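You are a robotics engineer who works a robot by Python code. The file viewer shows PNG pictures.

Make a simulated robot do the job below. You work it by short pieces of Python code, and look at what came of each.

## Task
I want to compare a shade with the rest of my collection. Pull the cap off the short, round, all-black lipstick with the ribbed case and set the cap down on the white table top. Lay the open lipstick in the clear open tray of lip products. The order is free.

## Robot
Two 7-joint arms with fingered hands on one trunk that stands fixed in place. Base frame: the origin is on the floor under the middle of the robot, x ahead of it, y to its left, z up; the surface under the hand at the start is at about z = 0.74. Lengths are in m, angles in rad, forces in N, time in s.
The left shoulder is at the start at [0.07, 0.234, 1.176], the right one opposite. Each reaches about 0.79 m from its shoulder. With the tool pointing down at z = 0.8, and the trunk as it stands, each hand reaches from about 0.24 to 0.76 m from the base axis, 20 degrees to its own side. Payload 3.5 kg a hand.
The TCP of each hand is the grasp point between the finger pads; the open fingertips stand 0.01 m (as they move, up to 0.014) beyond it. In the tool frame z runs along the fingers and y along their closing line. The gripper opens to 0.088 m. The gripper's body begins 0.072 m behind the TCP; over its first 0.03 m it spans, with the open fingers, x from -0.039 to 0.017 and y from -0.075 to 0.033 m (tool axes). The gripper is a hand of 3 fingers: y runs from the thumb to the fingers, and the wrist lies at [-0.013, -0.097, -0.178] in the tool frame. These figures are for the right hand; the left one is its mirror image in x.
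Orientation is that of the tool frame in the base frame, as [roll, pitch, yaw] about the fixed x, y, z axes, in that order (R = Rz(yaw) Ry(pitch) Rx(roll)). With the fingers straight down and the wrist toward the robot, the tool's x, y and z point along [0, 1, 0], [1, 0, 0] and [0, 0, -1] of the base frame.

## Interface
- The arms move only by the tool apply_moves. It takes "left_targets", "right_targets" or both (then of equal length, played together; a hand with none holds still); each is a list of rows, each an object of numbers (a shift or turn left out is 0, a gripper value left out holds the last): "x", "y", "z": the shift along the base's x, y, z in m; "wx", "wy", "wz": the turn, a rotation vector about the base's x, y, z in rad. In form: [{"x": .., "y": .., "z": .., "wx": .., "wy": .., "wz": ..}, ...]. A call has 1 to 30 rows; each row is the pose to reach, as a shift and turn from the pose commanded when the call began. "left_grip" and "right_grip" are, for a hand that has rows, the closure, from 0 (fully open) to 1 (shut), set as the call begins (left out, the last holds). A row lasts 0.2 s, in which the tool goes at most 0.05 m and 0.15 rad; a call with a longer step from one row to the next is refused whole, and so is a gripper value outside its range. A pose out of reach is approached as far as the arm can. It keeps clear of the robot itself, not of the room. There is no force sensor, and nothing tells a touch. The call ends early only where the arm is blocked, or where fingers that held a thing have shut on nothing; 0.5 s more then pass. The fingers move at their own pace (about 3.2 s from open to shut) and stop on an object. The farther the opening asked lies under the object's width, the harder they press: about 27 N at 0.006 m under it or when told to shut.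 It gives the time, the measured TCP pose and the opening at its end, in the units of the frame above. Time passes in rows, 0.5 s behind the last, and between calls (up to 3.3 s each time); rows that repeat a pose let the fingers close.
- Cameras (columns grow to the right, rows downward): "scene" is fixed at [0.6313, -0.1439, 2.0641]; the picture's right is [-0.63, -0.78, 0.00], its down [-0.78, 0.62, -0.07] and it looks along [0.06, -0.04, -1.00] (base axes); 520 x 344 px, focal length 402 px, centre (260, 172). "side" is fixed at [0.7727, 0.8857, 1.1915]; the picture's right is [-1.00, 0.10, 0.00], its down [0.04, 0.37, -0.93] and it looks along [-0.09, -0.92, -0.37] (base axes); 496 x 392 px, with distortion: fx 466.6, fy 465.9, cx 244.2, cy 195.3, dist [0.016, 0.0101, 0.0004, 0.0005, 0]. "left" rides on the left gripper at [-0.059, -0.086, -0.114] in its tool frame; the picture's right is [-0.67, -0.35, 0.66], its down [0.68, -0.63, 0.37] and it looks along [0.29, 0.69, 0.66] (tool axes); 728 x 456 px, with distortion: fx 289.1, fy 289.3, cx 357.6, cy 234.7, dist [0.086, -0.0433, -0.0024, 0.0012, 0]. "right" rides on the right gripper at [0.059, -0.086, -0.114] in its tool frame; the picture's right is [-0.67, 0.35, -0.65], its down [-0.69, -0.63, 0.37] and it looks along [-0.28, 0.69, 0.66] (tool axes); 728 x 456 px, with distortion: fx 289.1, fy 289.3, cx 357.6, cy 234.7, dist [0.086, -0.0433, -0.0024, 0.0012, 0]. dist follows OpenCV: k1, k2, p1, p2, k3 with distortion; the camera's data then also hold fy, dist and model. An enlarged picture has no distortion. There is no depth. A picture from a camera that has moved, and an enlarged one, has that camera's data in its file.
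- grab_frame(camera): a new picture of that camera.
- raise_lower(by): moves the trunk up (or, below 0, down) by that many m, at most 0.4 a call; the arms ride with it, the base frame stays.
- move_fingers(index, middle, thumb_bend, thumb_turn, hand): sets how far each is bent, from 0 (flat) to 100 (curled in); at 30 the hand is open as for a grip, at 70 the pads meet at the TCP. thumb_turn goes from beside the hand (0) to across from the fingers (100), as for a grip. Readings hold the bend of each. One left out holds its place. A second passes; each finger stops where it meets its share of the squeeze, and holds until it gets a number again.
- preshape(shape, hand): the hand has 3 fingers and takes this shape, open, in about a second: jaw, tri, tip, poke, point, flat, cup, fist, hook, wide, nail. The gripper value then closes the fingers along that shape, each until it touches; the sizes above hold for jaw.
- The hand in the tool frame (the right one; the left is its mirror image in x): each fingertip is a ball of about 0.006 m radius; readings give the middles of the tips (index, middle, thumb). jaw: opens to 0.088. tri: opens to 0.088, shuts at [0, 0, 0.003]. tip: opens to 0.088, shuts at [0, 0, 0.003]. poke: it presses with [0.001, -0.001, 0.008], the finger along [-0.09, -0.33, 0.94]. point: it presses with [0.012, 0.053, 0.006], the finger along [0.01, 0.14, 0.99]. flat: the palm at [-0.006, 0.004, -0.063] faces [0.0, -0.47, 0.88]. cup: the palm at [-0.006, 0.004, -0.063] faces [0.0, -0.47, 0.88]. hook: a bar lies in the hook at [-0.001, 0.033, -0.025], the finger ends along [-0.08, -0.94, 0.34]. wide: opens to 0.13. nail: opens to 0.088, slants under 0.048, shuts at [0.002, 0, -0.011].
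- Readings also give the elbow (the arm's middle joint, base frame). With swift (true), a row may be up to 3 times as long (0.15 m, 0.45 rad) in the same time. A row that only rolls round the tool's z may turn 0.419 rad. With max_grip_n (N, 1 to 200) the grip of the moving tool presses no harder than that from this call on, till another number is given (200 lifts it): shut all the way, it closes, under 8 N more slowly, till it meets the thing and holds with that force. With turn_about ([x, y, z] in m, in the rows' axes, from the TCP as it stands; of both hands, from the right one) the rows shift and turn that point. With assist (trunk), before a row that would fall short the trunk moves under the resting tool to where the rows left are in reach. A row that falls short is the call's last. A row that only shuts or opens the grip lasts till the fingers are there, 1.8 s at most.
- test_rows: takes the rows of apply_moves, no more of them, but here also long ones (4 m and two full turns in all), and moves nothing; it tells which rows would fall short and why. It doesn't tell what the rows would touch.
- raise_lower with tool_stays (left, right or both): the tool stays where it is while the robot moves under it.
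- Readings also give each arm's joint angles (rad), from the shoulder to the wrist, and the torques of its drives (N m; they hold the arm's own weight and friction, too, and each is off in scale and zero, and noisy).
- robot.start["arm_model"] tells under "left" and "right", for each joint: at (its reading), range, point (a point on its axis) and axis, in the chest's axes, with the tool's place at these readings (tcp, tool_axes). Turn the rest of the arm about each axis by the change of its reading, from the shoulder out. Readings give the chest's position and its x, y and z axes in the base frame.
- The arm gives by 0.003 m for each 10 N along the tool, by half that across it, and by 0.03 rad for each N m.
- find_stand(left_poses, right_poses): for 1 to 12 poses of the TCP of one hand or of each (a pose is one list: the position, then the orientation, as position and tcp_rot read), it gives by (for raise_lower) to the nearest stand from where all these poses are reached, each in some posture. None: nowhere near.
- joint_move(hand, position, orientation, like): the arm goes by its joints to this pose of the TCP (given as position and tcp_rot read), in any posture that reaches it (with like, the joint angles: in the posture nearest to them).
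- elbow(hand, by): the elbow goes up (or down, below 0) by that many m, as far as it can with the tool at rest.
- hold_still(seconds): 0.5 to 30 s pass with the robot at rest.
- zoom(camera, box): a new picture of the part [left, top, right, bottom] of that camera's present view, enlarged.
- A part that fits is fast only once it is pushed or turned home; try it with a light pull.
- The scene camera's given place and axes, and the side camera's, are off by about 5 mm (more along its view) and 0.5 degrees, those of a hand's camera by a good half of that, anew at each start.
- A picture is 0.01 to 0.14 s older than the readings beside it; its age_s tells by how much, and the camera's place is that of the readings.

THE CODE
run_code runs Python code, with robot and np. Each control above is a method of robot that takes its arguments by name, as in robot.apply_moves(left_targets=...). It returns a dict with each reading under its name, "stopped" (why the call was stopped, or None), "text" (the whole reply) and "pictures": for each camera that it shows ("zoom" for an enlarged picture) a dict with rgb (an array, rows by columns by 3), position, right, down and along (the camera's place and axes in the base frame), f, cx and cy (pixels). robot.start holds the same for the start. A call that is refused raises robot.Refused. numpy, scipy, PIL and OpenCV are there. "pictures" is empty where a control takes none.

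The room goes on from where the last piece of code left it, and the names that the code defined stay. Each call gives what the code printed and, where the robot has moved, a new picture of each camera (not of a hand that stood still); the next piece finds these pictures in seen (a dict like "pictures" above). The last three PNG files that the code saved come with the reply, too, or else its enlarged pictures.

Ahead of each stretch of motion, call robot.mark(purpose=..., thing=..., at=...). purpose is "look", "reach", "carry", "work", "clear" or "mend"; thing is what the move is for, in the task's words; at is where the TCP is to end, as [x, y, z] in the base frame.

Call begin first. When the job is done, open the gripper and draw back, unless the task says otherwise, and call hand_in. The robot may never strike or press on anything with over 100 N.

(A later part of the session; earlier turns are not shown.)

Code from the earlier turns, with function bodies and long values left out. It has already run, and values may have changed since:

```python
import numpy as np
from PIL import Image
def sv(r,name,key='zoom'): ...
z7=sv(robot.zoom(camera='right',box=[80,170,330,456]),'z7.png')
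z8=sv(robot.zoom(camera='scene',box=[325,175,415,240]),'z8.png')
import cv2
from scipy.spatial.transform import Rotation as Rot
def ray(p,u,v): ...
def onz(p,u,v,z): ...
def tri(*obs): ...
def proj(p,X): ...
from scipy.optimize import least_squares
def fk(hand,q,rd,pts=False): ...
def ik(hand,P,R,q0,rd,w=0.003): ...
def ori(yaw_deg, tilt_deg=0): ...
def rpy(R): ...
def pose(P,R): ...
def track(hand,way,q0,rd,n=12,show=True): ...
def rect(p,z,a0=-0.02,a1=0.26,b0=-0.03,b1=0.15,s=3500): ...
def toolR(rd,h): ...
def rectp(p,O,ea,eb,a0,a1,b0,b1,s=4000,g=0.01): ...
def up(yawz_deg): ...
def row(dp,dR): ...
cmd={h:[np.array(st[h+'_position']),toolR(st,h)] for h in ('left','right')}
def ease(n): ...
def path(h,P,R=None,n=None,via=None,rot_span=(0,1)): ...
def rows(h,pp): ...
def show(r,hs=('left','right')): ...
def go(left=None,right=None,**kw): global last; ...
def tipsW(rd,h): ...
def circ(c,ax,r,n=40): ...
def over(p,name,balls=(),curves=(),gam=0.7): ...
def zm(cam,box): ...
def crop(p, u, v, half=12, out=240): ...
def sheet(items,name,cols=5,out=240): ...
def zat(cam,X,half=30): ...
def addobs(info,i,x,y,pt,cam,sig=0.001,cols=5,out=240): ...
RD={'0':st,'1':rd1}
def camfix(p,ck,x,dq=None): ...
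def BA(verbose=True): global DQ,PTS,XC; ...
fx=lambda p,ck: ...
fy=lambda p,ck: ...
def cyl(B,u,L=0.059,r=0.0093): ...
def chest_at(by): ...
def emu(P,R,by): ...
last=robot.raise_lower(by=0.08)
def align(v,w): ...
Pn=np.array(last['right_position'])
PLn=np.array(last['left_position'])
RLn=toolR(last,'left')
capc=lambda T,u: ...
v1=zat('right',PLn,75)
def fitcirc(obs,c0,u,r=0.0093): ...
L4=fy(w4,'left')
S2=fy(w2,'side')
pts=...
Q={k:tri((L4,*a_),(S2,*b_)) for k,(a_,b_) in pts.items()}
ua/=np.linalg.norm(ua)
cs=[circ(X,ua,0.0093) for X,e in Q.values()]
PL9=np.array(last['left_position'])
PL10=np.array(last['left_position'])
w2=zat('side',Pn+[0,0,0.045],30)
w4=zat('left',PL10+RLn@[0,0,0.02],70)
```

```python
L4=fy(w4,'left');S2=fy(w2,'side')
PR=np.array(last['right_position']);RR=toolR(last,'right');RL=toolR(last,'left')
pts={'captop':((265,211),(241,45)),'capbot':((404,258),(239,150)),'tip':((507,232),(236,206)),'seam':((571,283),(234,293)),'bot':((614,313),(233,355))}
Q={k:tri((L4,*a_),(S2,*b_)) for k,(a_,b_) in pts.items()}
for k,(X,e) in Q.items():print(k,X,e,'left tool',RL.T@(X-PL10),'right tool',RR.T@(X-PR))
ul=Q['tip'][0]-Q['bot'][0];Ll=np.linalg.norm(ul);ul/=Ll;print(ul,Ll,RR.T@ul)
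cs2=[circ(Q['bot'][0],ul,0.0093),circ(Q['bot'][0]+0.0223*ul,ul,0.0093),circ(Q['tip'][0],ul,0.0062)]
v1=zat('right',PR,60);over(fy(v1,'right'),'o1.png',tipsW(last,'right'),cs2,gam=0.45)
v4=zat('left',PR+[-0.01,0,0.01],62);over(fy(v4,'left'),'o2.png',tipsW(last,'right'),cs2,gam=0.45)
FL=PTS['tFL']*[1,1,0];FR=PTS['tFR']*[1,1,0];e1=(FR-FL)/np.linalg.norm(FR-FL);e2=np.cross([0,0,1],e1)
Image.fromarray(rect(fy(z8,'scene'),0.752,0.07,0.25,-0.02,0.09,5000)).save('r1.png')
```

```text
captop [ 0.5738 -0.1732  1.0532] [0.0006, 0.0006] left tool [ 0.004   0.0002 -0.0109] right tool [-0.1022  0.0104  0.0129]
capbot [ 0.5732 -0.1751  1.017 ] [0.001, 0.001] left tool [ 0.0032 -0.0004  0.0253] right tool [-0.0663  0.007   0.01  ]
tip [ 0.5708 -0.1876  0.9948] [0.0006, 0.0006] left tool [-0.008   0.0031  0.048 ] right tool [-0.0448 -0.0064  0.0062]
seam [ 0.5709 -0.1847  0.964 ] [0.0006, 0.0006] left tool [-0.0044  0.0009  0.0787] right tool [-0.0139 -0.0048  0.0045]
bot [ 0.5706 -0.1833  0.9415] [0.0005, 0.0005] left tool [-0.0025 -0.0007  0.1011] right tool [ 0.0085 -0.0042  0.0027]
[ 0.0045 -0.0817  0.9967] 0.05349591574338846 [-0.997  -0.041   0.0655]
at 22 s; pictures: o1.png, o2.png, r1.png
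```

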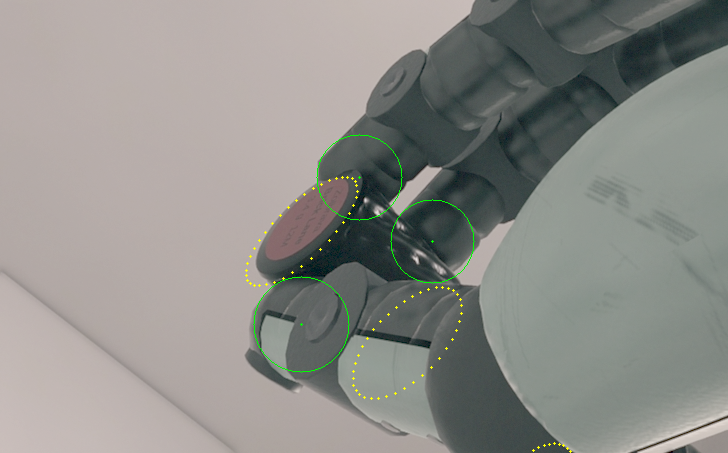

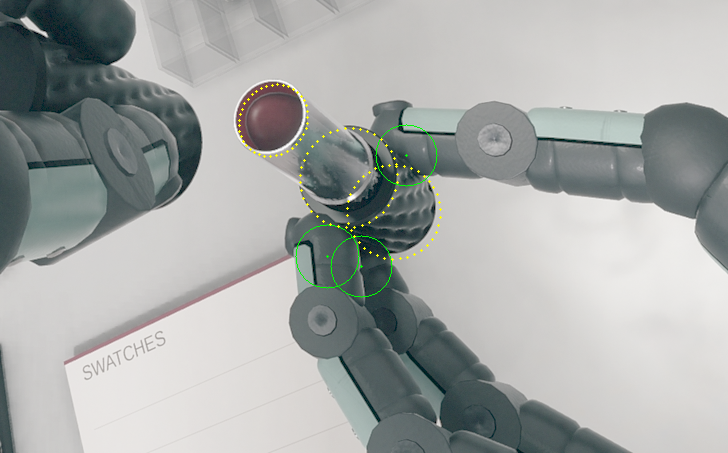

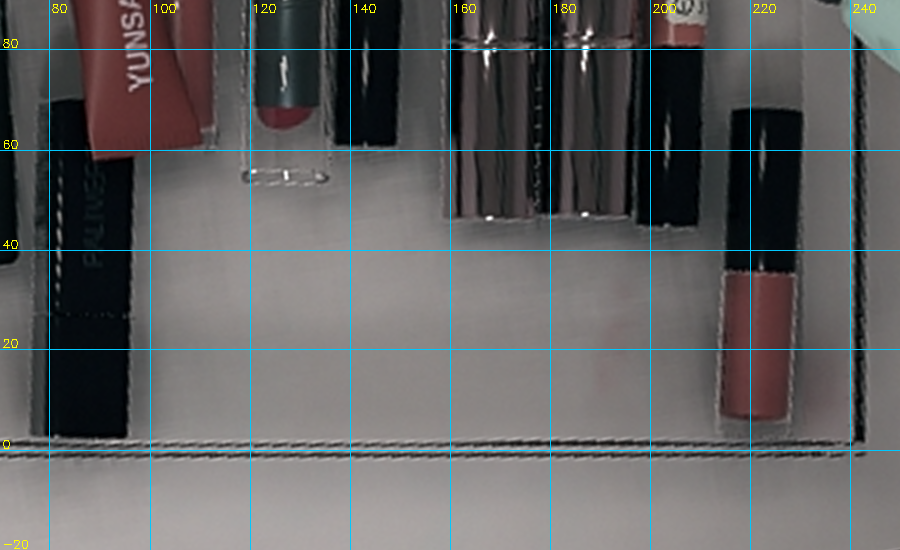

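```python
V4=fy(v4,'left')
def onx(p,u,v,x):
    o,d=ray(p,u,v);o=RR.T@(o-PR);d=RR.T@d;return (o+d*(x-o[0])/d[0])*1000
full=fy(seen['left'],'left')
print('mid DIP',onx(V4,322,319,-0.0175),'PIP',onx(full,470,392,-0.018),'MCP',onx(full,559,437,-0.011))
print('idx DIP',onx(V4,383,316,0.0),'thumb IP',onx(V4,493,140,-0.005),'MCP',onx(V4,680,158,0.003))
def ony(p,u,v,y):
    o,d=ray(p,u,v);o=RR.T@(o-PR);d=RR.T@d;return (o+d*(y-o[1])/d[1])*1000
print('side: mid DIP',ony(S2,262,317,0.025),'PIP',ony(S2,338,323,0.037),'idx DIP',ony(S2,268,355,0.021),'PIP',ony(S2,338,366,0.03),'MCP',ony(S2,440,375,0.022))
print('right cam: B',onx(fy(v1,'right'),307,220,0.0085),'idx DIP',onx(fy(v1,'right'),386,90,0.0135),'thumb IP',onx(fy(v1,'right'),320,318,0.009))
Image.fromarray(rect(fy(z7,'right0'),0.752,0.07,0.25,-0.02,0.09,5000)).save('r2.png')
```

```text
mid DIP [-17.5     19.4719  -3.5534] PIP [-18.      30.9683 -24.0891] MCP [-11.      26.6767 -65.4068]
idx DIP [ 0.     14.4992 -6.5129] thumb IP [ -5.     -22.7924 -13.7723] MCP [  3.     -32.9941 -39.8633]
side: mid DIP [-10.4321  25.      -0.883 ] PIP [-11.5354  37.     -25.494 ] idx DIP [ 3.6347 21.     -5.1815] PIP [  4.8395  30.     -28.7436] MCP [  7.9665  22.     -68.1495]
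right cam: B [ 8.5    -2.6904  2.4926] idx DIP [ 13.5     11.0204 -11.0587] thumb IP [  9.     -22.7466 -14.5822]
at 22 s; pictures: r2.png
```

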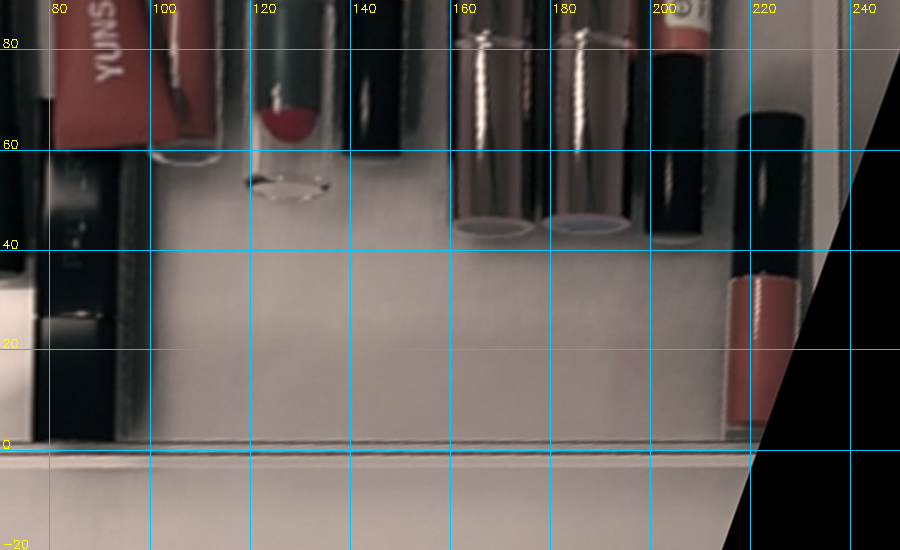

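```python
from scipy.optimize import minimize
BOX=np.array([[0,240,-0.5,2.5,740,772],[77,97,3,70,740,762],[84,111,58.5,125,740,769],[100,114,59,125,740,757],[118,136,52,125,740,761],[137,150,59.5,125,740,756],[159,196,45,125,740,761],[197,210,43,125,740,756],[213,230,3,68,740,758]],float)
Bt=np.array([8.5,-3.3,2.6]);ut=np.array([-0.997,-0.05,0.066]);ut/=np.linalg.norm(ut)
def handpts(of,ot):
    F=[([(5,8.3+of,2.5),(5,14.5+0.75*of,-7),(6.5,27+0.4*of,-29),(9,24,-66)],[6,6.5,7,8]),
       ([(-10,9.5+of,3),(-10.5,19.5+0.75*of,-3.5),(-11.5,32+0.4*of,-25),(-11,26,-65)],[6,6.5,7,8]),
       ([(2,-15-ot,2.3),(2,-22.8-0.7*ot,-14),(3,-33-0.3*ot,-40)],[6,7,9])]
    S=[]
    for P,r in F:
        P=np.array(P,float)
        for i in range(len(P)-1):
            for t in np.linspace(0,1,6):S.append([*(P[i]*(1-t)+t*P[i+1]),r[i]*(1-t)+t*r[i+1]])
        for i in range(1,len(P)):
            for dx in(-2.5,2.5):S.append([*(P[i]+[dx,0,0]),r[i]])
    return np.array(S)
LP=np.vstack([np.c_[circ(Bt+s*ut,ut,r,16),np.zeros(16)] for s,r in((0,9.3),(22,9.3),(38,6.3),(53.5,6.3))])
def Rplace(alpha,roll):
    # tool axes in tray coordinates (e1,e2,z); alpha = angle of the lipstick from e1
    R=ori(alpha+180,0);al=np.radians(alpha);w=np.array([np.cos(al),np.sin(al),-0.035]);w/=np.linalg.norm(w)
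    return Rot.from_rotvec(w*np.radians(roll)).as_matrix()@align(R@ut,w)@R
G=Bt+9.5*ut
def clear(c1,c2,alpha,roll,S,z=752.5,detail=False):
    X=(S[:,:3]-G)@Rplace(alpha,roll).T+[c1,c2,z]
    d=np.maximum(BOX[None,:,0::2]-X[:,None],X[:,None]-BOX[None,:,1::2])
    D=np.linalg.norm(np.maximum(d,0),axis=2)+np.minimum(d.max(2),0)-S[:,3:4]
    return D.min(0) if detail else D.min()
SA=np.vstack([handpts(4.5,4.5),LP])
for alpha in (-10,0,10,20,30,40,50,60,70,80,90,110,130,150,165,180):
    out=[]
    for roll in(-20,-10,0,10,20):
        best=max(((clear(c1,c2,alpha,roll,SA),c1,c2) for c1 in range(110,200,3) for c2 in range(10,40,2)))
        s=minimize(lambda c:-clear(c[0],c[1],alpha,roll,SA),best[1:],method='Nelder-Mead')
        out.append('%5.1f (%3.0f,%4.1f)'%(-s.fun,*s.x))
    print(alpha,' '.join(out))
print(Rplace(0,10))
```

```text
-10  -1.0 (138, 7.0)  -1.2 (133, 8.6)  -1.3 (185, 9.7)  -1.2 (185, 9.8)  -1.1 (185, 9.1)
0  -0.7 (142, 8.4)  -0.8 (137, 9.3)  -1.1 (169, 9.9)  -1.2 (185,10.5)  -1.3 (185,10.0)
10  -0.9 (145, 6.5)  -1.3 (148,10.4)  -0.5 (151, 9.9)  -1.2 (167,10.0)  -1.0 (165, 9.9)
20  -0.6 (153, 8.2)  -0.7 (149, 9.5)  -0.1 (168, 8.5)  -0.7 (167, 9.8)  -1.2 (162, 9.7)
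30  -0.1 (164, 6.6)  -0.1 (161, 8.0)  -0.8 (170, 9.2)  -0.4 (160, 8.2)  -0.7 (168, 8.2)
40  -2.1 (164,20.0)  -0.1 (167, 6.4)  -0.4 (159, 4.9)  -0.6 (161, 6.4)  -0.7 (166, 6.4)
50  -3.3 (132,17.3)  -2.4 (128,22.9)  -1.2 (126,26.5)  -1.7 (125,29.5)  -3.6 (124,33.3)
60  -2.7 (134,21.4)  -0.9 (133,24.7)  -0.9 (132,25.1)  -1.0 (132,26.3)  -1.4 (132,30.7)
70  -2.1 (140,27.7)  -1.4 (140,27.5)  -1.4 (139,27.4)  -1.4 (140,28.0)  -1.4 (139,31.4)
80  -0.5 (146,15.5)  -0.9 (136,16.5)  -1.2 (135,17.0)  -1.3 (134,17.5)  -2.0 (133,18.4)
90  -1.8 (154,33.5)  -1.7 (155,33.6)  -1.7 (154,33.8)  -1.8 (155,33.6)  -1.8 (154,33.7)
110  -4.0 (167,33.9)  -4.0 (167,32.4)  -3.9 (131,24.8)  -2.5 (165,22.2)  -2.2 (163,21.5)
130  -7.1 (196,14.0)  -4.2 (177,32.9)  -2.9 (175,29.2)  -1.9 (142,26.8)  -2.5 (136,24.5)
150  -0.4 (188, 4.9)  -0.6 (182, 3.7)  -2.4 (142,33.4)  -0.7 (138,31.5)  -2.1 (136,32.0)
165  -0.8 (190, 9.1)  -1.1 (196,10.0)  -0.3 (195, 9.2)  -0.1 (142,34.1)  -0.5 (141,29.6)
180  -0.9 (193, 9.4)  -1.1 (198, 9.9)  -0.9 (190,10.7)  -1.2 (200,10.0)  -1.0 (199, 9.4)
[[-0.9985 -0.0439  0.0316]
 [-0.0377  0.9837  0.1758]
 [-0.0388  0.1743 -0.9839]]
at 22 s; pictures: none, as the robot has not moved
```

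```python
BOX=np.array([[0,240,-100,2.5,700,772],[0,97,3,70,700,762],[84,111,58.5,125,757,769]],float)
CYL=np.array([[106.5,59,7],[127,52,9],[143.5,59.5,6.8],[168,45,9],[187,45,9],[203.5,43,6.5],[221.5,3,8]],float)
def clear(c1,c2,alpha,roll,S,z=752.8,detail=False,R=None):
    R=Rplace(alpha,roll) if R is None else R
    X=(S[:,:3]-G)@R.T+[c1,c2,z]
    d=np.maximum(BOX[None,:,0::2]-X[:,None],X[:,None]-BOX[None,:,1::2])
    D=np.linalg.norm(np.maximum(d,0),axis=2)+np.minimum(d.max(2),0)
    d=np.stack([np.hypot(X[:,None,0]-CYL[:,0],np.maximum(X[:,None,2]-742.5-CYL[:,2],0))-CYL[:,2],CYL[:,1]-X[:,None,1]],2)
    D=np.hstack([D,np.linalg.norm(np.maximum(d,0),axis=2)+np.minimum(d.max(2),0)])-S[:,3:4]
    return D.min(0) if detail else D.min()
SA=np.vstack([handpts(4.2,4.2),LP])
for z in (752.8,756):
  print('z',z)
  for alpha in (0,15,30,40,50,60,70,80,90,150,165,180,195):
    out=[]
    for roll in(-20,-10,0,10,20):
        R=Rplace(alpha,roll)
        best=max(((clear(c1,c2,0,0,SA,z,R=R),c1,c2) for c1 in range(110,200,3) for c2 in range(12,40,2)))
        s=minimize(lambda c:-clear(c[0],c[1],0,0,SA,z,R=R),best[1:],method='Nelder-Mead')
        out.append('%5.1f (%3.0f,%4.1f)'%(-s.fun,*s.x))
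    print(alpha,' '.join(out))
```

```text
z 752.8
0  -2.2 (145,21.8)  -2.3 (145,26.0)  -1.3 (146,31.6)  -1.1 (147,38.5)  -4.3 (186,42.5)
15  -2.5 (152,21.6)  -1.8 (152,27.1)  -2.5 (152,30.1)  -3.0 (152,37.1)  -4.9 (189,42.5)
30  -2.1 (159,21.0)  -3.1 (158,25.1)  -3.0 (158,30.1)  -3.4 (158,32.8)  -4.6 (156,39.3)
40  -2.0 (164,19.9)  -3.4 (163,23.7)  -3.5 (124,26.2)  -3.3 (124,30.3)  -4.0 (124,36.6)
50  -3.0 (131,17.5)  -2.2 (127,22.9)  -1.0 (126,26.6)  -1.3 (126,29.7)  -2.7 (125,34.0)
60  -2.4 (134,21.6)  -0.8 (133,25.4)  -1.0 (133,27.9)  -0.9 (133,29.1)  -1.0 (133,31.2)
70  -1.9 (140,27.9)  -1.3 (139,27.7)  -1.5 (140,27.7)  -1.4 (140,31.5)  -1.4 (140,31.7)
80  -0.3 (146,15.1)  -0.9 (135,16.5)  -1.2 (135,17.0)  -1.3 (134,17.4)  -2.2 (134,18.1)
90  -1.9 (155,32.9)  -1.6 (155,33.7)  -1.9 (155,33.3)  -1.8 (155,33.4)  -1.8 (155,33.2)
150  -7.0 (197,39.9)  -2.5 (136,40.3)  -1.8 (136,34.1)   0.3 (140,31.4)  -0.3 (138,31.4)
165  -2.9 (143,49.2)  -5.0 (190,41.1)  -0.5 (146,39.0)   1.4 (145,35.4)   0.7 (142,30.1)
180 -12.3 (197,39.9)  -8.4 (197,38.0)  -1.5 (151,41.2)  -0.4 (150,36.6)   0.1 (150,32.4)
195 -12.3 (197,39.9)  -8.4 (197,39.9)  -2.4 (154,41.2)  -1.4 (153,36.7)  -0.8 (155,33.0)
z 756
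0  -1.4 (144,22.4)  -1.0 (145,26.3)  -0.1 (146,31.5)   0.1 (147,37.7)  -1.9 (186,43.1)
15  -1.1 (151,22.7)  -0.6 (151,26.7)  -1.3 (137,30.9)  -2.0 (153,34.8)  -3.0 (188,40.5)
30  -1.9 (159,21.0)  -2.5 (158,23.4)  -2.4 (158,29.5)  -2.7 (158,32.1)  -3.0 (174,38.4)
40  -1.9 (164,19.8)  -2.7 (125,21.7)  -2.9 (123,26.7)  -2.1 (124,30.3)  -3.3 (176,35.8)
50  -2.7 (129,17.5)  -0.5 (127,22.9)  -0.6 (126,26.9)  -0.5 (127,29.0)  -1.0 (126,33.7)
60  -1.1 (133,21.3)  -0.5 (132,21.4)  -0.3 (132,29.0)  -0.5 (132,29.9)  -0.3 (132,31.0)
70  -0.2 (139,16.1)  -0.9 (139,28.1)  -0.7 (139,30.1)  -0.9 (139,31.0)  -0.8 (139,31.3)
80   0.1 (144,15.1)  -0.1 (134,15.7)  -0.9 (147,30.1)  -1.1 (147,31.4)  -1.0 (147,29.1)
90  -1.1 (154,32.9)  -1.2 (154,33.3)  -1.0 (154,33.4)  -1.2 (154,33.2)  -1.1 (154,33.2)
150  -3.9 (185,43.1)  -2.8 (137,38.0)  -1.3 (138,33.3)   0.7 (141,31.0)   0.9 (139,30.1)
165  -9.1 (197,39.9)  -3.8 (189,41.2)   0.6 (143,39.1)   2.7 (144,35.5)   2.2 (143,32.4)
180  -9.1 (177,42.8)  -5.2 (199,40.8)  -0.5 (150,40.8)   0.8 (149,36.5)   1.2 (149,33.0)
195  -2.2 (149,53.9)  -5.2 (197,41.3)  -1.2 (152,40.7)  -0.1 (152,36.8)   0.1 (154,33.9)
at 22 s; pictures: none, as the robot has not moved
```

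```python
SC=np.vstack([handpts(0,0),LP])
for alpha in (150,155,160,165,170):
    out=[]
    for roll in(5,10,15,20):
        R=Rplace(alpha,roll)
        best=max(((clear(c1,c2,0,0,SA,753.5,R=R),c1,c2) for c1 in range(130,160,2) for c2 in range(24,42,1)))
        s=minimize(lambda c:-clear(c[0],c[1],0,0,SA,753.5,R=R),best[1:],method='Nelder-Mead')
        out.append('%4.1f/%4.1f (%5.1f,%4.1f)'%(-s.fun,clear(*s.x,0,0,SC,753.5,R=R),*s.x))
    print(alpha,' '.join(out))
E=np.stack([e1,e2,[0,0,1]],1)
def trayPose(c1,c2,z,alpha,roll):
    R=E@Rplace(alpha,roll);return FL+E@np.array([c1,c2,z])/1000-R@G/1000,R
for al,ro,c in ((160,12,(143,33)),(50,-5,(127,25)),(0,0,(146,31.5))):
    Pp,Rp=trayPose(*c,753.5,al,ro);print(al,Pp,np.round(rpy(Rp),3),clear(*c,al,ro,SA,753.5,True).round(1))
    pr=path('right',Pp+[0,0,0.045],Rp,n=20,via=[Pp+[0.07,0.04,0.15]])
    print(robot.test_rows(right_targets=rows('right',pr+[(Pp,Rp)]))['text'])
    track('right',pr[3::4]+[(Pp,Rp)],last['right_joint angles'],last,n=6)
```

```text
150 -0.9/-0.9 (141.1,32.5)  0.5/ 0.5 (140.3,31.2)  1.0/ 1.0 (139.3,30.4) -0.1/-0.1 (138.1,30.8)
155  0.3/ 0.3 (141.8,34.0)  1.6/ 1.6 (141.6,32.8)  1.2/ 1.2 (140.8,32.9)  0.1/ 0.1 (139.7,33.7)
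160  1.1/ 1.1 (141.6,36.1)  2.0/ 2.0 (142.5,34.4)  1.6/ 1.6 (142.1,34.1)  0.6/ 0.6 (141.1,33.3)
165  1.1/ 1.1 (145.4,37.5)  1.6/ 2.6 (144.7,35.4)  1.9/ 2.7 (143.8,33.1)  1.1/ 1.4 (142.5,30.5)
170  0.6/ 0.6 (147.6,38.2)  1.0/ 1.6 (146.8,36.0)  1.3/ 2.0 (146.1,33.7)  0.8/ 1.7 (145.0,31.2)
160 [ 0.3477 -0.4031  0.7574] [ 2.931  0.04  -2.726] [ 1.6  2.5  5.8  5.2  3.5  3.6  1.6 17.7 36.4 51.8]
every row is in reach
right fingertips at the last pose, as now bent (base frame): [[0.338, -0.395, 0.757], [0.352, -0.388, 0.758], [0.351, -0.416, 0.753]]
right [ 0.53  -0.228  0.937] q [ 0.35  1.41 -0.3   2.27  0.25 -0.16 -0.31] err 0.0000 elb [ 0.15 -0.53  1.  ] wr [ 0.36 -0.34  0.98]
right [ 0.469 -0.296  0.91 ] q [-0.63  1.8   0.52  2.16 -0.08  0.37  0.13] err 0.0002 elb [ 0.11 -0.53  1.13] wr [ 0.34 -0.42  1.01]
right [ 0.411 -0.354  0.871] q [-0.91  1.79  0.78  1.94 -0.64  0.98  0.47] err 0.0001 elb [ 0.1  -0.53  1.13] wr [ 0.35 -0.48  1.02]
right [ 0.369 -0.389  0.83 ] q [-1.    1.98  0.68  1.72 -0.73  1.36  0.37] err 0.0000 elb [ 0.15 -0.52  1.15] wr [ 0.38 -0.51  0.99]
right [ 0.348 -0.403  0.802] q [-1.11  2.16  0.62  1.57 -0.71  1.53  0.26] err 0.0000 elb [ 0.2  -0.5   1.15] wr [ 0.41 -0.52  0.96]
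right [ 0.348 -0.403  0.757] q [-1.15  2.38  0.39  1.5  -0.4   1.44  0.03] err 0.0000 elb [ 0.25 -0.47  1.14] wr [ 0.41 -0.52  0.91]
50 [ 0.3605 -0.3874  0.7564] [-3.055  0.027  1.658] [-1.5  0.5 -1.6  2.6  0.5  0.4 -1.  17.9 37.1 53.5]
right hand would fall short: row 8, 9, 10, 11, 12, 13, 14, 15, 16, 17, 18, 19, 20, 21 (row 8: joint 4 at its end (1 is at the shoulder); short by 0.021 m and 0.122 rad; another posture of the arm reaches the last pose; with assist the robot looks for a place from which the rows are in reach)
right fingertips at the last pose, as now bent (base frame): [[0.368, -0.381, 0.753], [0.37, -0.395, 0.754], [0.344, -0.386, 0.757]]
right [ 0.533 -0.224  0.937] q [ 0.3   1.04 -0.21  2.36  0.2  -0.55 -0.25] err 0.0000 elb [ 0.14 -0.49  0.9 ] wr [ 0.34 -0.29  0.96]
right [ 0.477 -0.286  0.909] q [ 0.02  1.12  0.03  2.51  0.4  -0.84  0.18] err 0.0061 elb [ 0.09 -0.51  0.92] wr [ 0.29 -0.32  0.98]
right [ 0.422 -0.341  0.87 ] q [-1.15  1.81  0.91  2.51  0.25 -0.88  1.38] err 0.0130 elb [ 0.1  -0.53  1.14] wr [ 0.27 -0.35  1.  ]
right [ 0.381 -0.374  0.829] q [-1.15  1.72  0.91  2.44  0.75 -0.8   1.25] err 0.0015 elb [ 0.07 -0.53  1.14] wr [ 0.27 -0.38  1.  ]
right [ 0.361 -0.387  0.801] q [-1.15  1.72  0.87  2.35  1.05 -0.75  1.16] err 0.0000 elb [ 0.07 -0.53  1.14] wr [ 0.28 -0.4   0.99]
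right [ 0.361 -0.387  0.756] q [-1.14  1.87  0.67  2.28  0.68 -0.62  1.47] err 0.0000 elb [ 0.11 -0.53  1.14] wr [ 0.28 -0.4   0.94]
0 [ 0.3502 -0.4082  0.7567] [3.141 0.031 0.78 ] [-1.  32.7 19.4 20.1 -1.   0.5 -0.9  7.3  8.9 23.6]
right hand would fall short: row 7, 8, 9, 10, 11, 12, 13, 14, 15, 16, 17, 18, 19, 20, 21 (row 7: joint 4 at its end (1 is at the shoulder); short by 0.006 m and 0.035 rad; another posture of the arm reaches the last pose; with assist the robot looks for a place from which the rows are in reach)
right fingertips at the last pose, as now bent (base frame): [[0.359, -0.41, 0.754], [0.349, -0.421, 0.755], [0.34, -0.395, 0.755]]
right [ 0.53  -0.229  0.937] q [ 0.23  0.83 -0.17  2.36  0.05 -0.55 -0.29] err 0.0000 elb [ 0.12 -0.46  0.85] wr [ 0.33 -0.28  0.94]
right [ 0.47  -0.299  0.91 ] q [ 0.    0.45  0.01  2.51  0.01 -0.84 -0.06] err 0.0125 elb [ 0.05 -0.37  0.79] wr [ 0.28 -0.28  0.93]
right [ 0.413 -0.359  0.871] q [ 0.02  0.48  0.01  2.51  0.04 -1.49  0.71] err 0.0421 elb [ 0.05 -0.38  0.79] wr [ 0.28 -0.28  0.93]
right [ 0.371 -0.394  0.829] q [-0.02  1.35  0.01  2.51  1.05 -1.98  2.03] err 0.0425 elb [ 0.09 -0.53  0.99] wr [ 0.29 -0.33  0.98]
right [ 0.35  -0.408  0.802] q [-1.15  1.91  0.85  2.46  1.07 -1.48  2.51] err 0.0224 elb [ 0.13 -0.53  1.14] wr [ 0.28 -0.34  0.98]
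right [ 0.35  -0.408  0.757] q [-1.15  2.09  0.65  2.38  0.89 -1.38  2.7 ] err 0.0000 elb [ 0.18 -0.51  1.15] wr [ 0.28 -0.34  0.93]
at 22 s; pictures: scene, side
```

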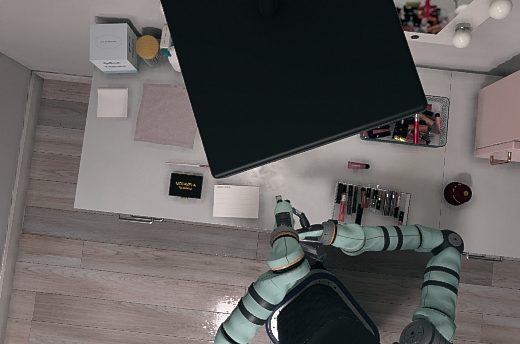

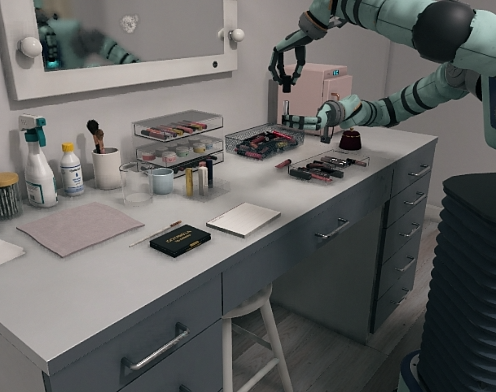

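```python
AL,RO,CC=163,12,(143.6,34.3)
print(clear(*CC,AL,RO,SA,753.5,True).round(1))
Pp,Rp=trayPose(*CC,753.0,AL,RO)
ucap=np.array([0.022,0.054,1.]);ucap/=np.linalg.norm(ucap)
RLp=align(ucap,np.array([0,0,1.]))@cmd['left'][1]
PLp=np.array([0.58,-0.20,0.766])
pr=path('right',Pp+[0,0,0.036],Rp,n=20,via=[Pp+[0.07,0.04,0.15]])
pl=path('left',PLp+[0,0,0.015],RLp,n=18)
pl=[(cmd['left'][0].copy(),cmd['left'][1].copy())]*2+pl
t=robot.test_rows(left_targets=rows('left',pl),right_targets=rows('right',pr));print(t['text'])
assert t['text'].startswith('every row')
robot.mark(purpose='carry',thing='open lipstick to the clear tray, cap to the white table top',at=Pp.tolist())
r=go(left=pl,right=pr);RD['11']=last
PR=np.array(last['right_position']);RR=toolR(last,'right');PL=np.array(last['left_position']);RL=toolR(last,'left')
def lipc(PR,RR):
    B=PR+RR@Bt/1000;u=RR@ut;return [circ(B,u,0.0093),circ(B+0.0223*u,u,0.0093),circ(B+0.0535*u,u,0.0063)]
def capc2(PL,RL):
    T=PL+RL@[0.004,0.0002,-0.0109];B=PL+RL@[0.0032,-0.0004,0.0262];return [circ(T,T-B,0.0093),circ(B,T-B,0.0093)]
x1=zat('side',PL-[0,0,0.015],22);over(fy(x1,'side'),'o1.png',[],capc2(PL,RL),gam=0.55)
x2=zat('side',PR-[0,0,0.015],26);over(fy(x2,'side'),'o2.png',tipsW(last,'right'),lipc(PR,RR),gam=0.55)
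x3=zat('left',PL+RL@[0,0,0.02],70);over(fy(x3,'left'),'o3.png',[],capc2(PL,RL),gam=0.55)
```

```text
[ 2.1  2.7  6.6  5.9  3.5  2.2  1.9 18.2 37.  52.4]
every row is in reach
left fingertips at the last pose, as now bent (base frame): [[0.583, -0.206, 0.78], [0.595, -0.196, 0.781], [0.568, -0.192, 0.781]]
right fingertips at the last pose, as now bent (base frame): [[0.338, -0.397, 0.793], [0.351, -0.39, 0.793], [0.352, -0.417, 0.789]]
stopped None clock 26.0
left pos [0.579, -0.2004, 0.7818] rot [3.118, -0.02, 1.05] w 0.0096 cmd [ 0.58  -0.2    0.781] [ 3.122 -0.022  1.047]
  tips [[-0.0048, 0.0067, 0.0032], [0.0098, 0.0126, 0.0036], [-0.0003, -0.0124, 0.0012]] bend [69.0, 64.0, 64.0, 100.0]
  q [1.742, 0.049, -1.461, 0.963, 1.248, -1.087, 1.288] tau [19.91, 4.85, 3.31, 0.66, -0.51, -0.04, 0.15] elbow [0.3814, 0.1196, 1.0254]
right pos [0.3476, -0.403, 0.7935] rot [2.929, 0.045, -2.675] w 0.0095 cmd [ 0.3481 -0.4046  0.7929] [ 2.931  0.04  -2.673]
  tips [[0.0048, 0.0083, 0.0025], [-0.0104, 0.0121, 0.0042], [-0.001, -0.0148, 0.0024]] bend [67.0, 65.0, 61.0, 100.0]
  q [-0.99, 2.267, 0.391, 1.573, -0.585, 1.515, 0.122] tau [7.37, 1.39, 3.31, -1.33, 0.21, 0.38, 0.1] elbow [0.2165, -0.4846, 1.161]
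at 26 s; pictures: scene, right, left, side, o1.png, o2.png, o3.png
```

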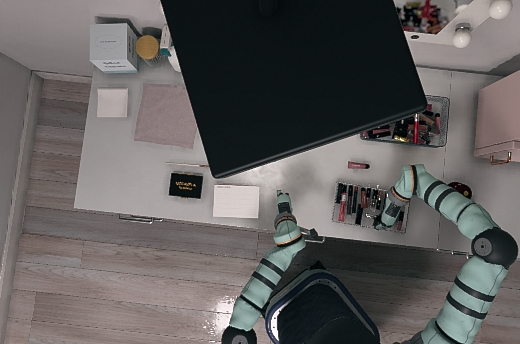

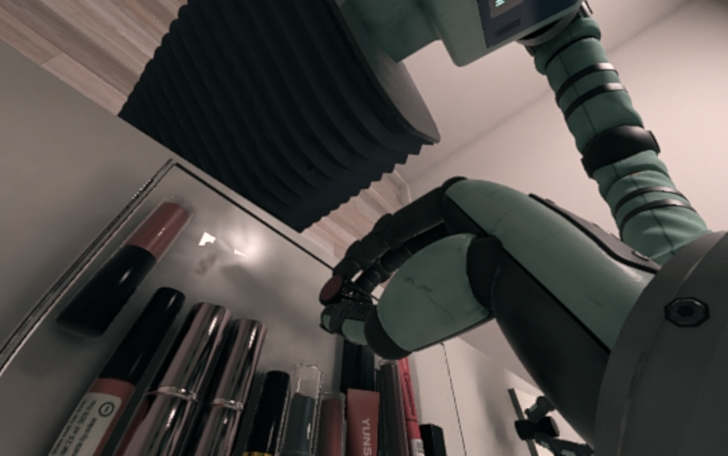

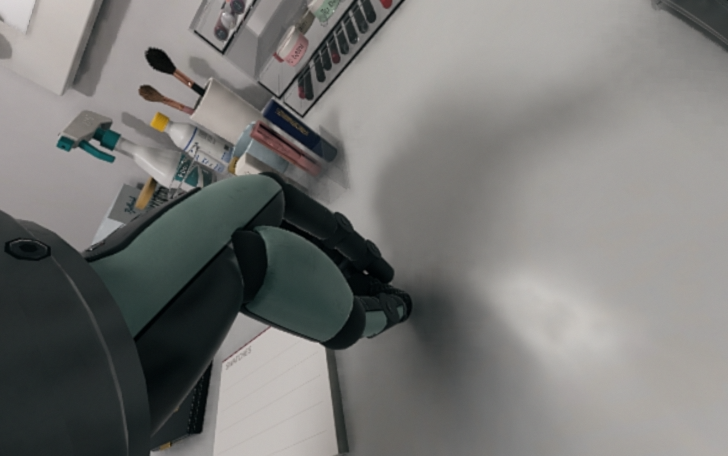

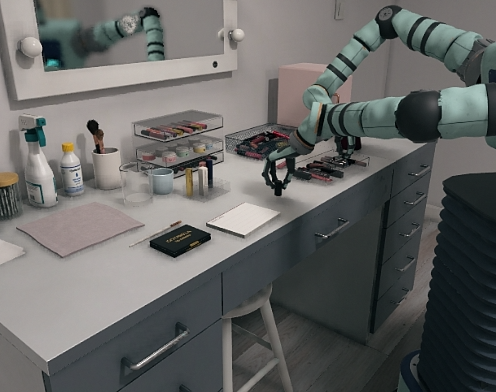

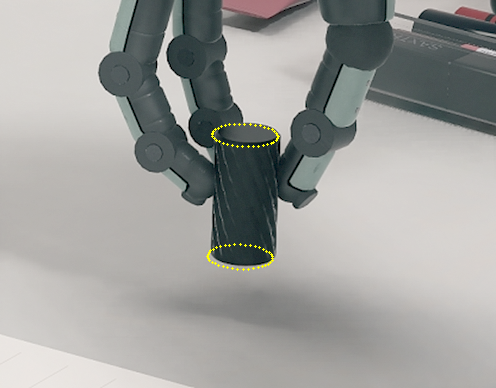

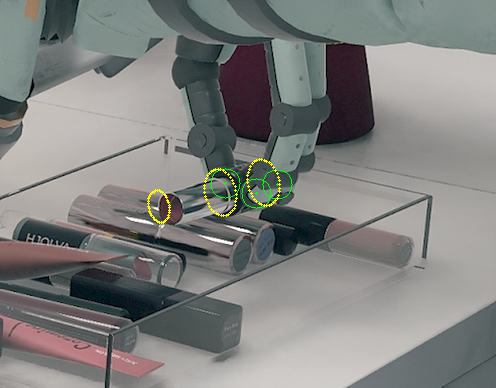

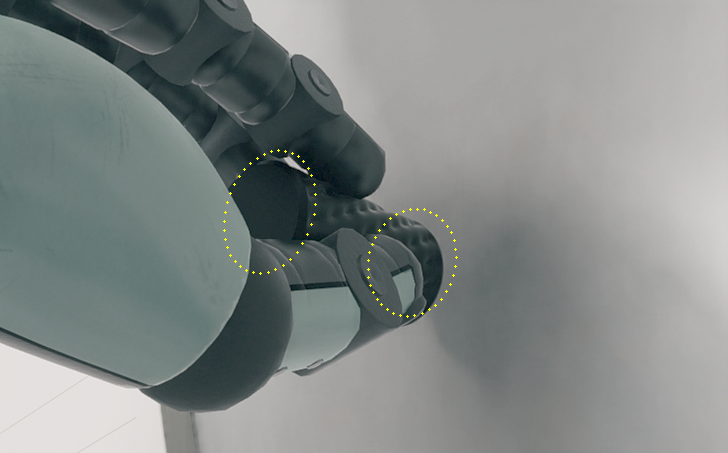

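```python
x4=zat('scene',PR,17);x5=zat('side',PR+RR@[-0.02,0,0.005],22);x6=zm('right',[150,150,470,400])
def T2W(c):return FL+np.array(c,float)@E.T/1000
tray=[T2W(np.c_[np.linspace(0,237,80),np.full(80,2.5),np.full(80,772)])]+[circ(T2W([c,b,742.5+r_]),e2,r_/1000,24) for c,b,r_ in CYL]
over(fy(x4,'scene'),'o1.png',tipsW(last,'right'),lipc(PR,RR)+tray,gam=0.55)
over(fy(x5,'side'),'o2.png',[],lipc(PR,RR)+tray,gam=0.55)
over(fy(x6,'right'),'o3.png',tipsW(last,'right'),lipc(PR,RR)+tray,gam=0.55)
print(proj(fy(x4,'scene'),PR+RR@(Bt+53.5*ut)/1000),proj(fy(x5,'side'),PR+RR@(Bt+53.5*ut)/1000),x4['f'],x5['f'],x6['f'])
```

```text
[[123.4412 104.6423]] [[181.5872 225.7043]] 4066.1 4112.5 533.5
at 26 s; pictures: o1.png, o2.png, o3.png
```

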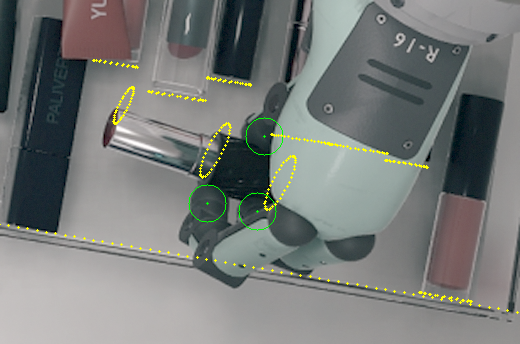

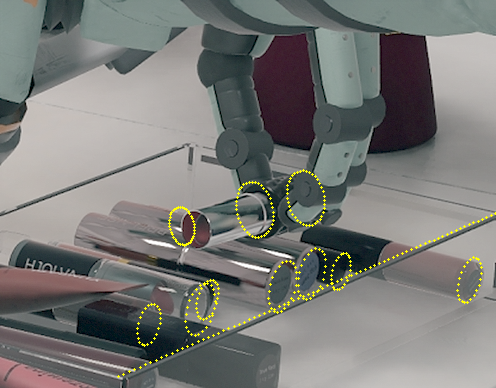

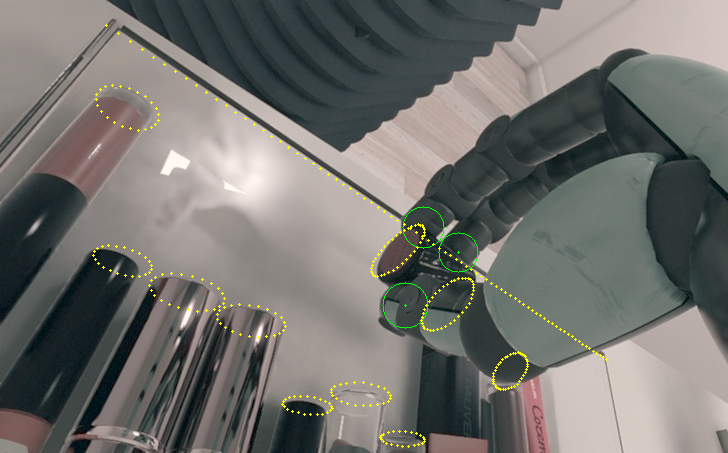

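```python
tipW,e=tri((fy(x4,'scene'),111,128),(fy(x5,'side'),198,229));tt=RR.T@(tipW-PR)*1000;print('tip',tt,e)
sW,e=tri((fy(x4,'scene'),213,158),(fy(x5,'side'),262,212));print('seam',RR.T@(sW-PR)*1000,e)
Bt=onx(fy(x6,'right'),399,256,0.0085);print('B',Bt)
ut=(tt-Bt)/np.linalg.norm(tt-Bt);print(ut,np.linalg.norm(tt-Bt),'world',E.T@RR@ut);G=Bt+9.5*ut
LP=np.vstack([np.c_[circ(Bt+s*ut,ut,r_,16),np.zeros(16)] for s,r_ in((0,9.3),(22,9.3),(38,6.3),(53.8,6.3))])
def handpts(of,ot):
    om=max(2.6,of+1)
    F=[([(5,8.3+of,2.5),(5,14.5+0.75*of,-7),(6.5,27+0.4*of,-29),(9,24,-66)],[6,6.5,7,8]),
       ([(-10,9.5+om,3),(-10.5,19.5+0.75*om,-3.5),(-11.5,32+0.4*om,-25),(-11,26,-65)],[6,6.5,7,8]),
       ([(0,-15-ot,2.3),(1,-22.8-0.7*ot,-14),(3,-33-0.3*ot,-40)],[6,7,9])]
    S=[]
    for P,r in F:
        P=np.array(P,float)
        for i in range(len(P)-1):
            for t in np.linspace(0,1,6):S.append([*(P[i]*(1-t)+t*P[i+1]),r[i]*(1-t)+t*r[i+1]])
        for i in range(1,len(P)):
            for dx in(-2.5,2.5):S.append([*(P[i]+[dx,0,0]),r[i]])
    return np.array(S)
CYL[:,0]+=0.7;CYL[:6,1]+=0.7
SA=np.vstack([handpts(4.5,4.5),LP]);SC=np.vstack([handpts(0,0),LP])
print('now',E.T@(PR+RR@G/1000-FL)*1000)
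for alpha in (160,164,168,172,176):
    out=[]
    for roll in(8,12,16):
        R=Rplace(alpha,roll)
        best=max(((clear(c1,c2,0,0,SA,753,R=R),c1,c2) for c1 in range(130,160,2) for c2 in range(24,42,1)))
        s=minimize(lambda c:-clear(c[0],c[1],0,0,SA,753,R=R),best[1:],method='Nelder-Mead')
        out.append('%4.1f/%4.1f (%5.1f,%4.1f) d%.1f'%(-s.fun,clear(*s.x,0,0,SC,753,R=R),*s.x,np.degrees(Rot.from_matrix(E@R@RR.T).magnitude())))
    print(alpha,' '.join(out))
H=handpts(0,0)
for nm,p in (('o1.png',fy(x4,'scene')),('o2.png',fy(x5,'side'))):
    im=(255*(p['rgb']/255.)**0.55).astype(np.uint8).copy();m=np.zeros(im.shape[:2],np.uint8)
    for s_ in H:
        X=PR+RR@s_[:3]/1000;u_,v_=proj(p,X)[0];cv2.circle(m,(int(u_),int(v_)),int(s_[3]/1000*p['f']/((X-p['position'])@p['along'])),255,-1)
    cv2.drawContours(im,cv2.findContours(m,cv2.RETR_LIST,cv2.CHAIN_APPROX_NONE)[0],-1,(0,255,0),1);Image.fromarray(im).save(nm)
```

```text
tip [-45.7266   2.5338   6.6321] [0.0001, 0.0001]
seam [-12.8978  -1.9895   4.8755] [0.0001, 0.0001]
B [ 8.5    -6.6126 -0.372 ]
[-0.9782  0.165   0.1263] 55.43680956236789 world [-0.9963  0.074  -0.0446]
now [143.5621  34.4145 791.6634]
160  1.0/ 1.0 (141.8,36.0) d16.2  0.2/ 0.2 (141.0,37.4) d15.8 -0.5/-0.5 (140.3,38.5) d16.3
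164  1.3/ 1.3 (142.6,36.4) d12.4  0.5/ 0.5 (141.8,35.8) d11.8 -0.2/-0.2 (141.1,36.9) d12.5
168  1.7/ 1.7 (143.3,36.7) d8.7  1.0/ 1.0 (142.6,35.4) d7.8  0.3/ 0.3 (141.9,35.5) d8.7
172  1.1/ 2.0 (145.5,37.4) d5.7  1.2/ 1.9 (143.6,35.4) d3.8  0.9/ 0.9 (142.6,33.3) d5.4
176  0.6/ 1.5 (147.6,38.0) d4.4  0.7/ 1.7 (145.8,36.0) d0.7  0.6/ 1.7 (144.6,33.9) d3.7
at 26 s; pictures: o1.png, o2.png
```

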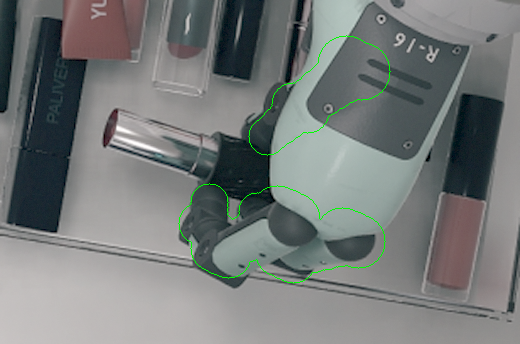

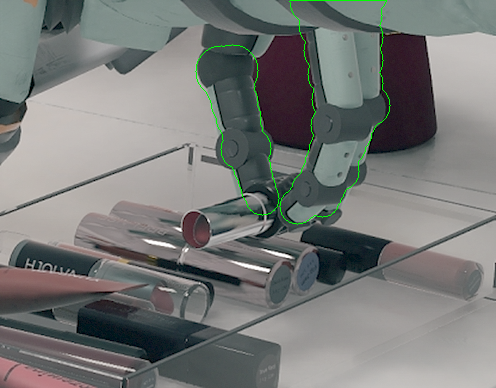

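```python
ut=np.array([-0.989,0.136,0.07]);ut/=np.linalg.norm(ut);Bt=tt-53.8*ut;G=Bt+9.5*ut;print(Bt,G)
LP=np.vstack([np.c_[circ(Bt+s*ut,ut,r_,16),np.zeros(16)] for s,r_ in((0,9.3),(22,9.3),(38,6.3),(53.8,6.3))])
SA=np.vstack([handpts(4.5,4.5),LP]);SC=np.vstack([handpts(0,0),LP])
AL,RO=172,12
s=minimize(lambda c:-clear(c[0],c[1],AL,RO,SA,752.6)-clear(c[0],c[1],AL,RO,SC,752.6),[145,35],method='Nelder-Mead');CC=s.x+[0.5,0]
print(CC,clear(*CC,AL,RO,SA,752.6,True).round(1),clear(*CC,AL,RO,SC,752.6,True).round(1))
Pp,Rp=trayPose(*CC,752.8,AL,RO)
errR=PR-cmd['right'][0];Rc=Rp@RR.T@cmd['right'][1]
assert clear(*CC,AL,RO,SC,752.6)>1.2
Pc=Pp-errR
pr=path('right',Pc,Rc,n=8,via=[Pc+[0,0,0.024],Pc+[0,0,0.012]])
pl=path('left',[0.58,-0.20,0.7643],n=8)
r=go(left=pl,right=pr);RD['12']=last
PR=np.array(last['right_position']);RR=toolR(last,'right');PL=np.array(last['left_position']);RL=toolR(last,'left')
print('now',E.T@(PR+RR@G/1000-FL)*1000)
x1=zat('side',PL-[0,0,0.012],18);over(fy(x1,'side'),'o1.png',gam=0.55)
x4=zat('scene',PR,17);x5=zat('side',PR+RR@[-0.02,0,0.005],22);x6=zm('right',[230,200,440,380]);x3=zat('left',PL+RL@[0,0,0.02],70)
g=lambda p:(255*(p['rgb']/255.)**0.55).astype(np.uint8)
def side_by(ps,name):
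    h=max(p['rgb'].shape[0] for p in ps);Image.fromarray(np.hstack([np.pad(g(p),((0,h-p['rgb'].shape[0]),(0,0),(0,0))) for p in ps])).save(name)
side_by([x1,x3],'o1.png');side_by([x4,x5],'o2.png');side_by([x6],'o3.png')
```

```text
[ 7.4413 -4.7775  2.8689] [-1.9471 -3.4864  3.5334]
[145.076   34.6563] [ 1.9  3.3 12.5 12.7  7.2  2.1  1.1 17.  35.8 51.2] [ 3.4  3.3 12.5 12.7  7.2  4.7  2.4 18.1 36.8 52.2]
stopped None clock 28.2
left pos [0.5806, -0.1992, 0.7669] rot [3.118, -0.02, 1.05] w 0.0096 cmd [ 0.58   -0.2     0.7643] [ 3.122 -0.022  1.047]
  tips [[-0.0048, 0.0067, 0.0032], [0.0098, 0.0126, 0.0036], [-0.0003, -0.0124, 0.0012]] bend [69.0, 64.0, 64.0, 100.0]
  q [1.714, 0.026, -1.471, 0.929, 1.218, -1.056, 1.278] tau [20.55, 3.9, 2.93, 0.66, -0.51, 0.03, 0.11] elbow [0.38, 0.1141, 1.0117]
right pos [0.3469, -0.4065, 0.758] rot [2.934, 0.009, -2.689] w 0.0096 cmd [ 0.3471 -0.4081  0.7564] [ 2.939  0.001 -2.697]
  tips [[0.0048, 0.0083, 0.0025], [-0.0098, 0.0113, 0.0037], [-0.0008, -0.0147, 0.002]] bend [68.0, 65.0, 61.0, 100.0]
  q [-1.148, 2.374, 0.405, 1.496, -0.464, 1.466, 0.052] tau [7.69, -0.81, 2.39, -1.6, 0.21, 0.48, 0.07] elbow [0.2443, -0.4706, 1.1436]
now [144.8512  34.8592 753.8416]
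at 28 s; pictures: scene, right, left, side, o1.png, o2.png, o3.png
```

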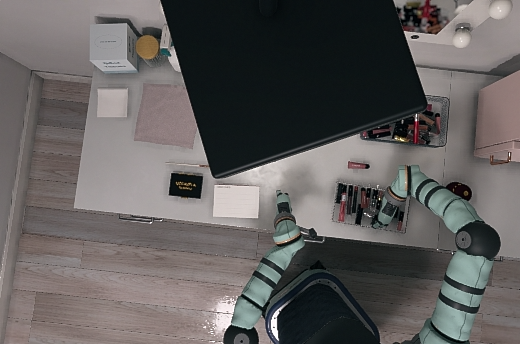

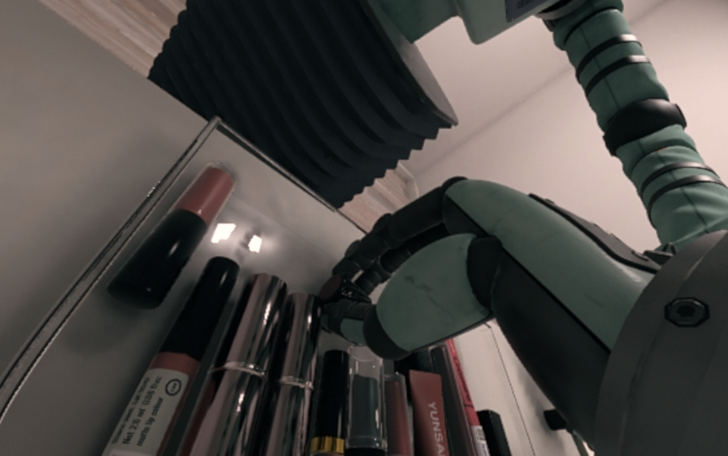

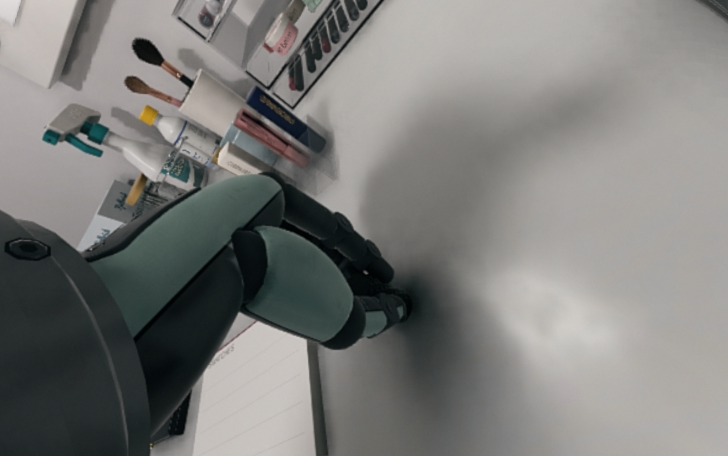

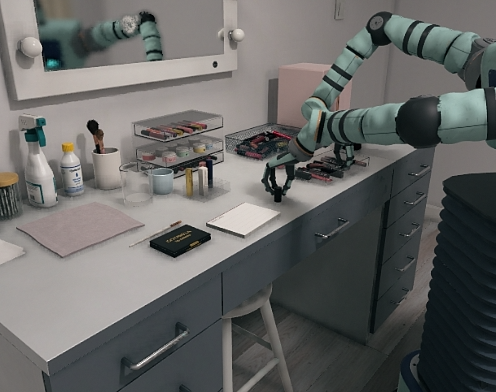

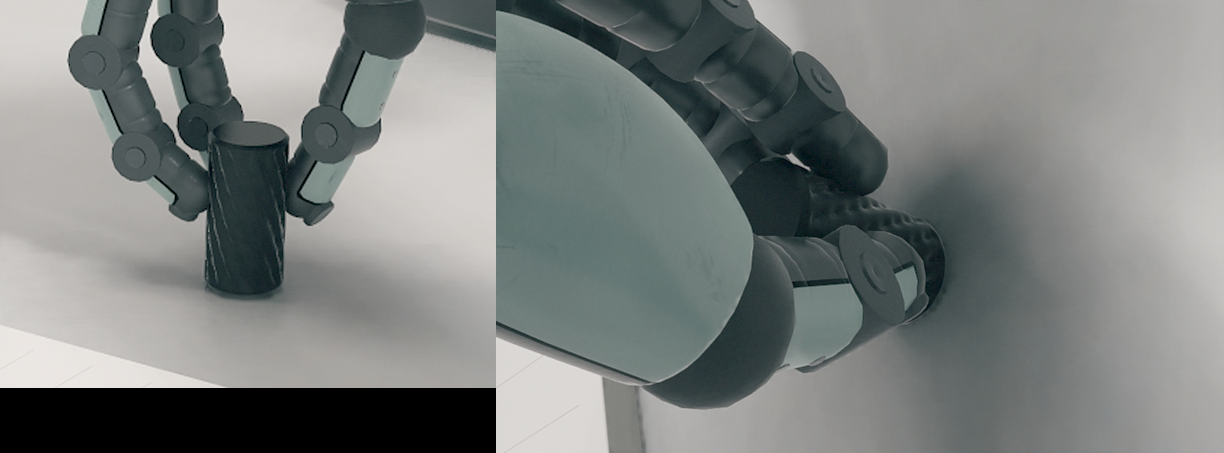

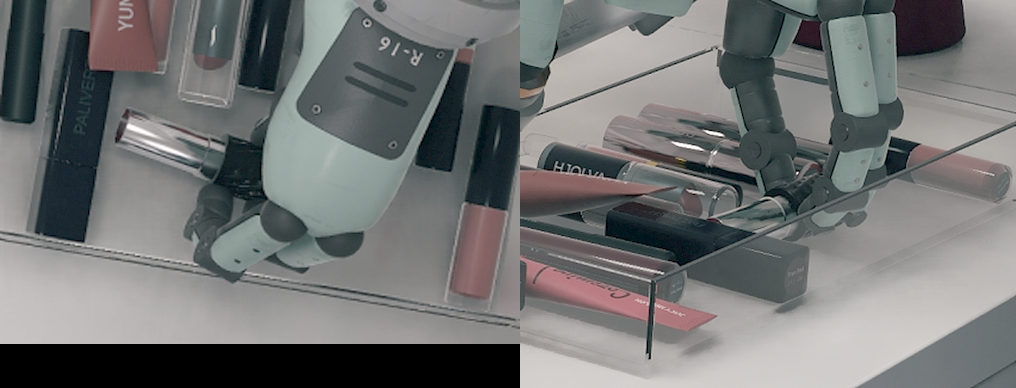

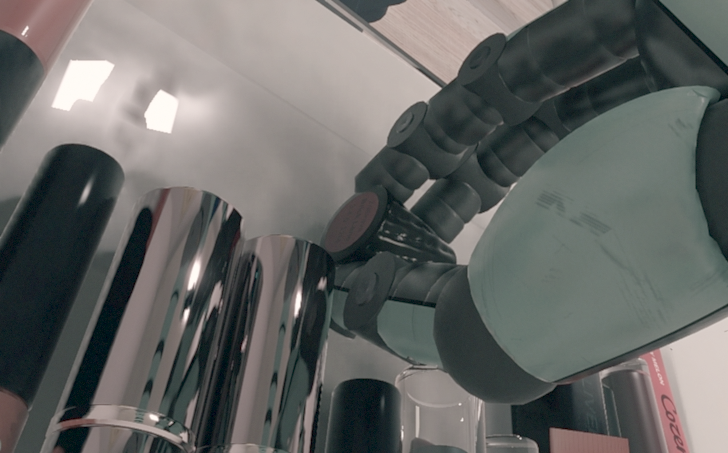

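```python
robot.mark(purpose='clear',thing='cap and open lipstick',at=(cmd['right'][0]+[0,0,0.13]).tolist())
pl=path('left',cmd['left'][0]+[0,0,-0.0006],n=2);pr=path('right',cmd['right'][0]+[0,0,-0.001]+0.0008*e2,n=2)
r=go(left=pl+pl[-1:]*2,right=pr+pr[-1:]*2,left_grip=0.52,right_grip=1-0.0235/0.088)
PR=np.array(last['right_position']);RR=toolR(last,'right');PL=np.array(last['left_position']);RL=toolR(last,'left')
x1=zat('side',PL-[0,0,0.012],18)
x4=zat('scene',PR,17);x5=zat('side',PR+RR@[-0.02,0,0.005],22);x6=zm('right',[230,200,440,380]);x3=zat('left',PL+RL@[0,0,0.02],70)
side_by([x1,x3],'o1.png');side_by([x4,x5],'o2.png');side_by([x6],'o3.png')
```

```text
stopped None clock 30.7
left pos [0.5786, -0.1976, 0.7657] rot [3.118, -0.02, 1.05] w 0.0405 cmd [ 0.58   -0.2     0.7637] [ 3.122 -0.022  1.047]
  tips [[-0.0046, 0.0271, 0.0034], [0.0098, 0.0273, 0.0038], [-0.0006, -0.0274, 0.0029]] bend [51.0, 50.0, 51.0, 100.0]
  q [1.712, 0.026, -1.473, 0.929, 1.215, -1.054, 1.279] tau [19.82, 3.67, 2.98, 0.6, -0.48, 0.03, 0.2] elbow [0.38, 0.1141, 1.0117]
right pos [0.3471, -0.4077, 0.7573] rot [2.935, 0.009, -2.689] w 0.0236 cmd [ 0.3476 -0.4087  0.7554] [ 2.939  0.001 -2.697]
  tips [[0.0049, 0.0165, 0.0026], [-0.0087, 0.0172, 0.0033], [0.0, -0.0162, 0.0018]] bend [61.0, 60.0, 59.0, 100.0]
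  q [-1.155, 2.377, 0.407, 1.489, -0.463, 1.468, 0.049] tau [7.47, -1.13, 2.38, -1.56, 0.13, 0.39, 0.0] elbow [0.2451, -0.4738, 1.1453]
at 31 s; pictures: scene, right, left, side, o1.png, o2.png, o3.png
```

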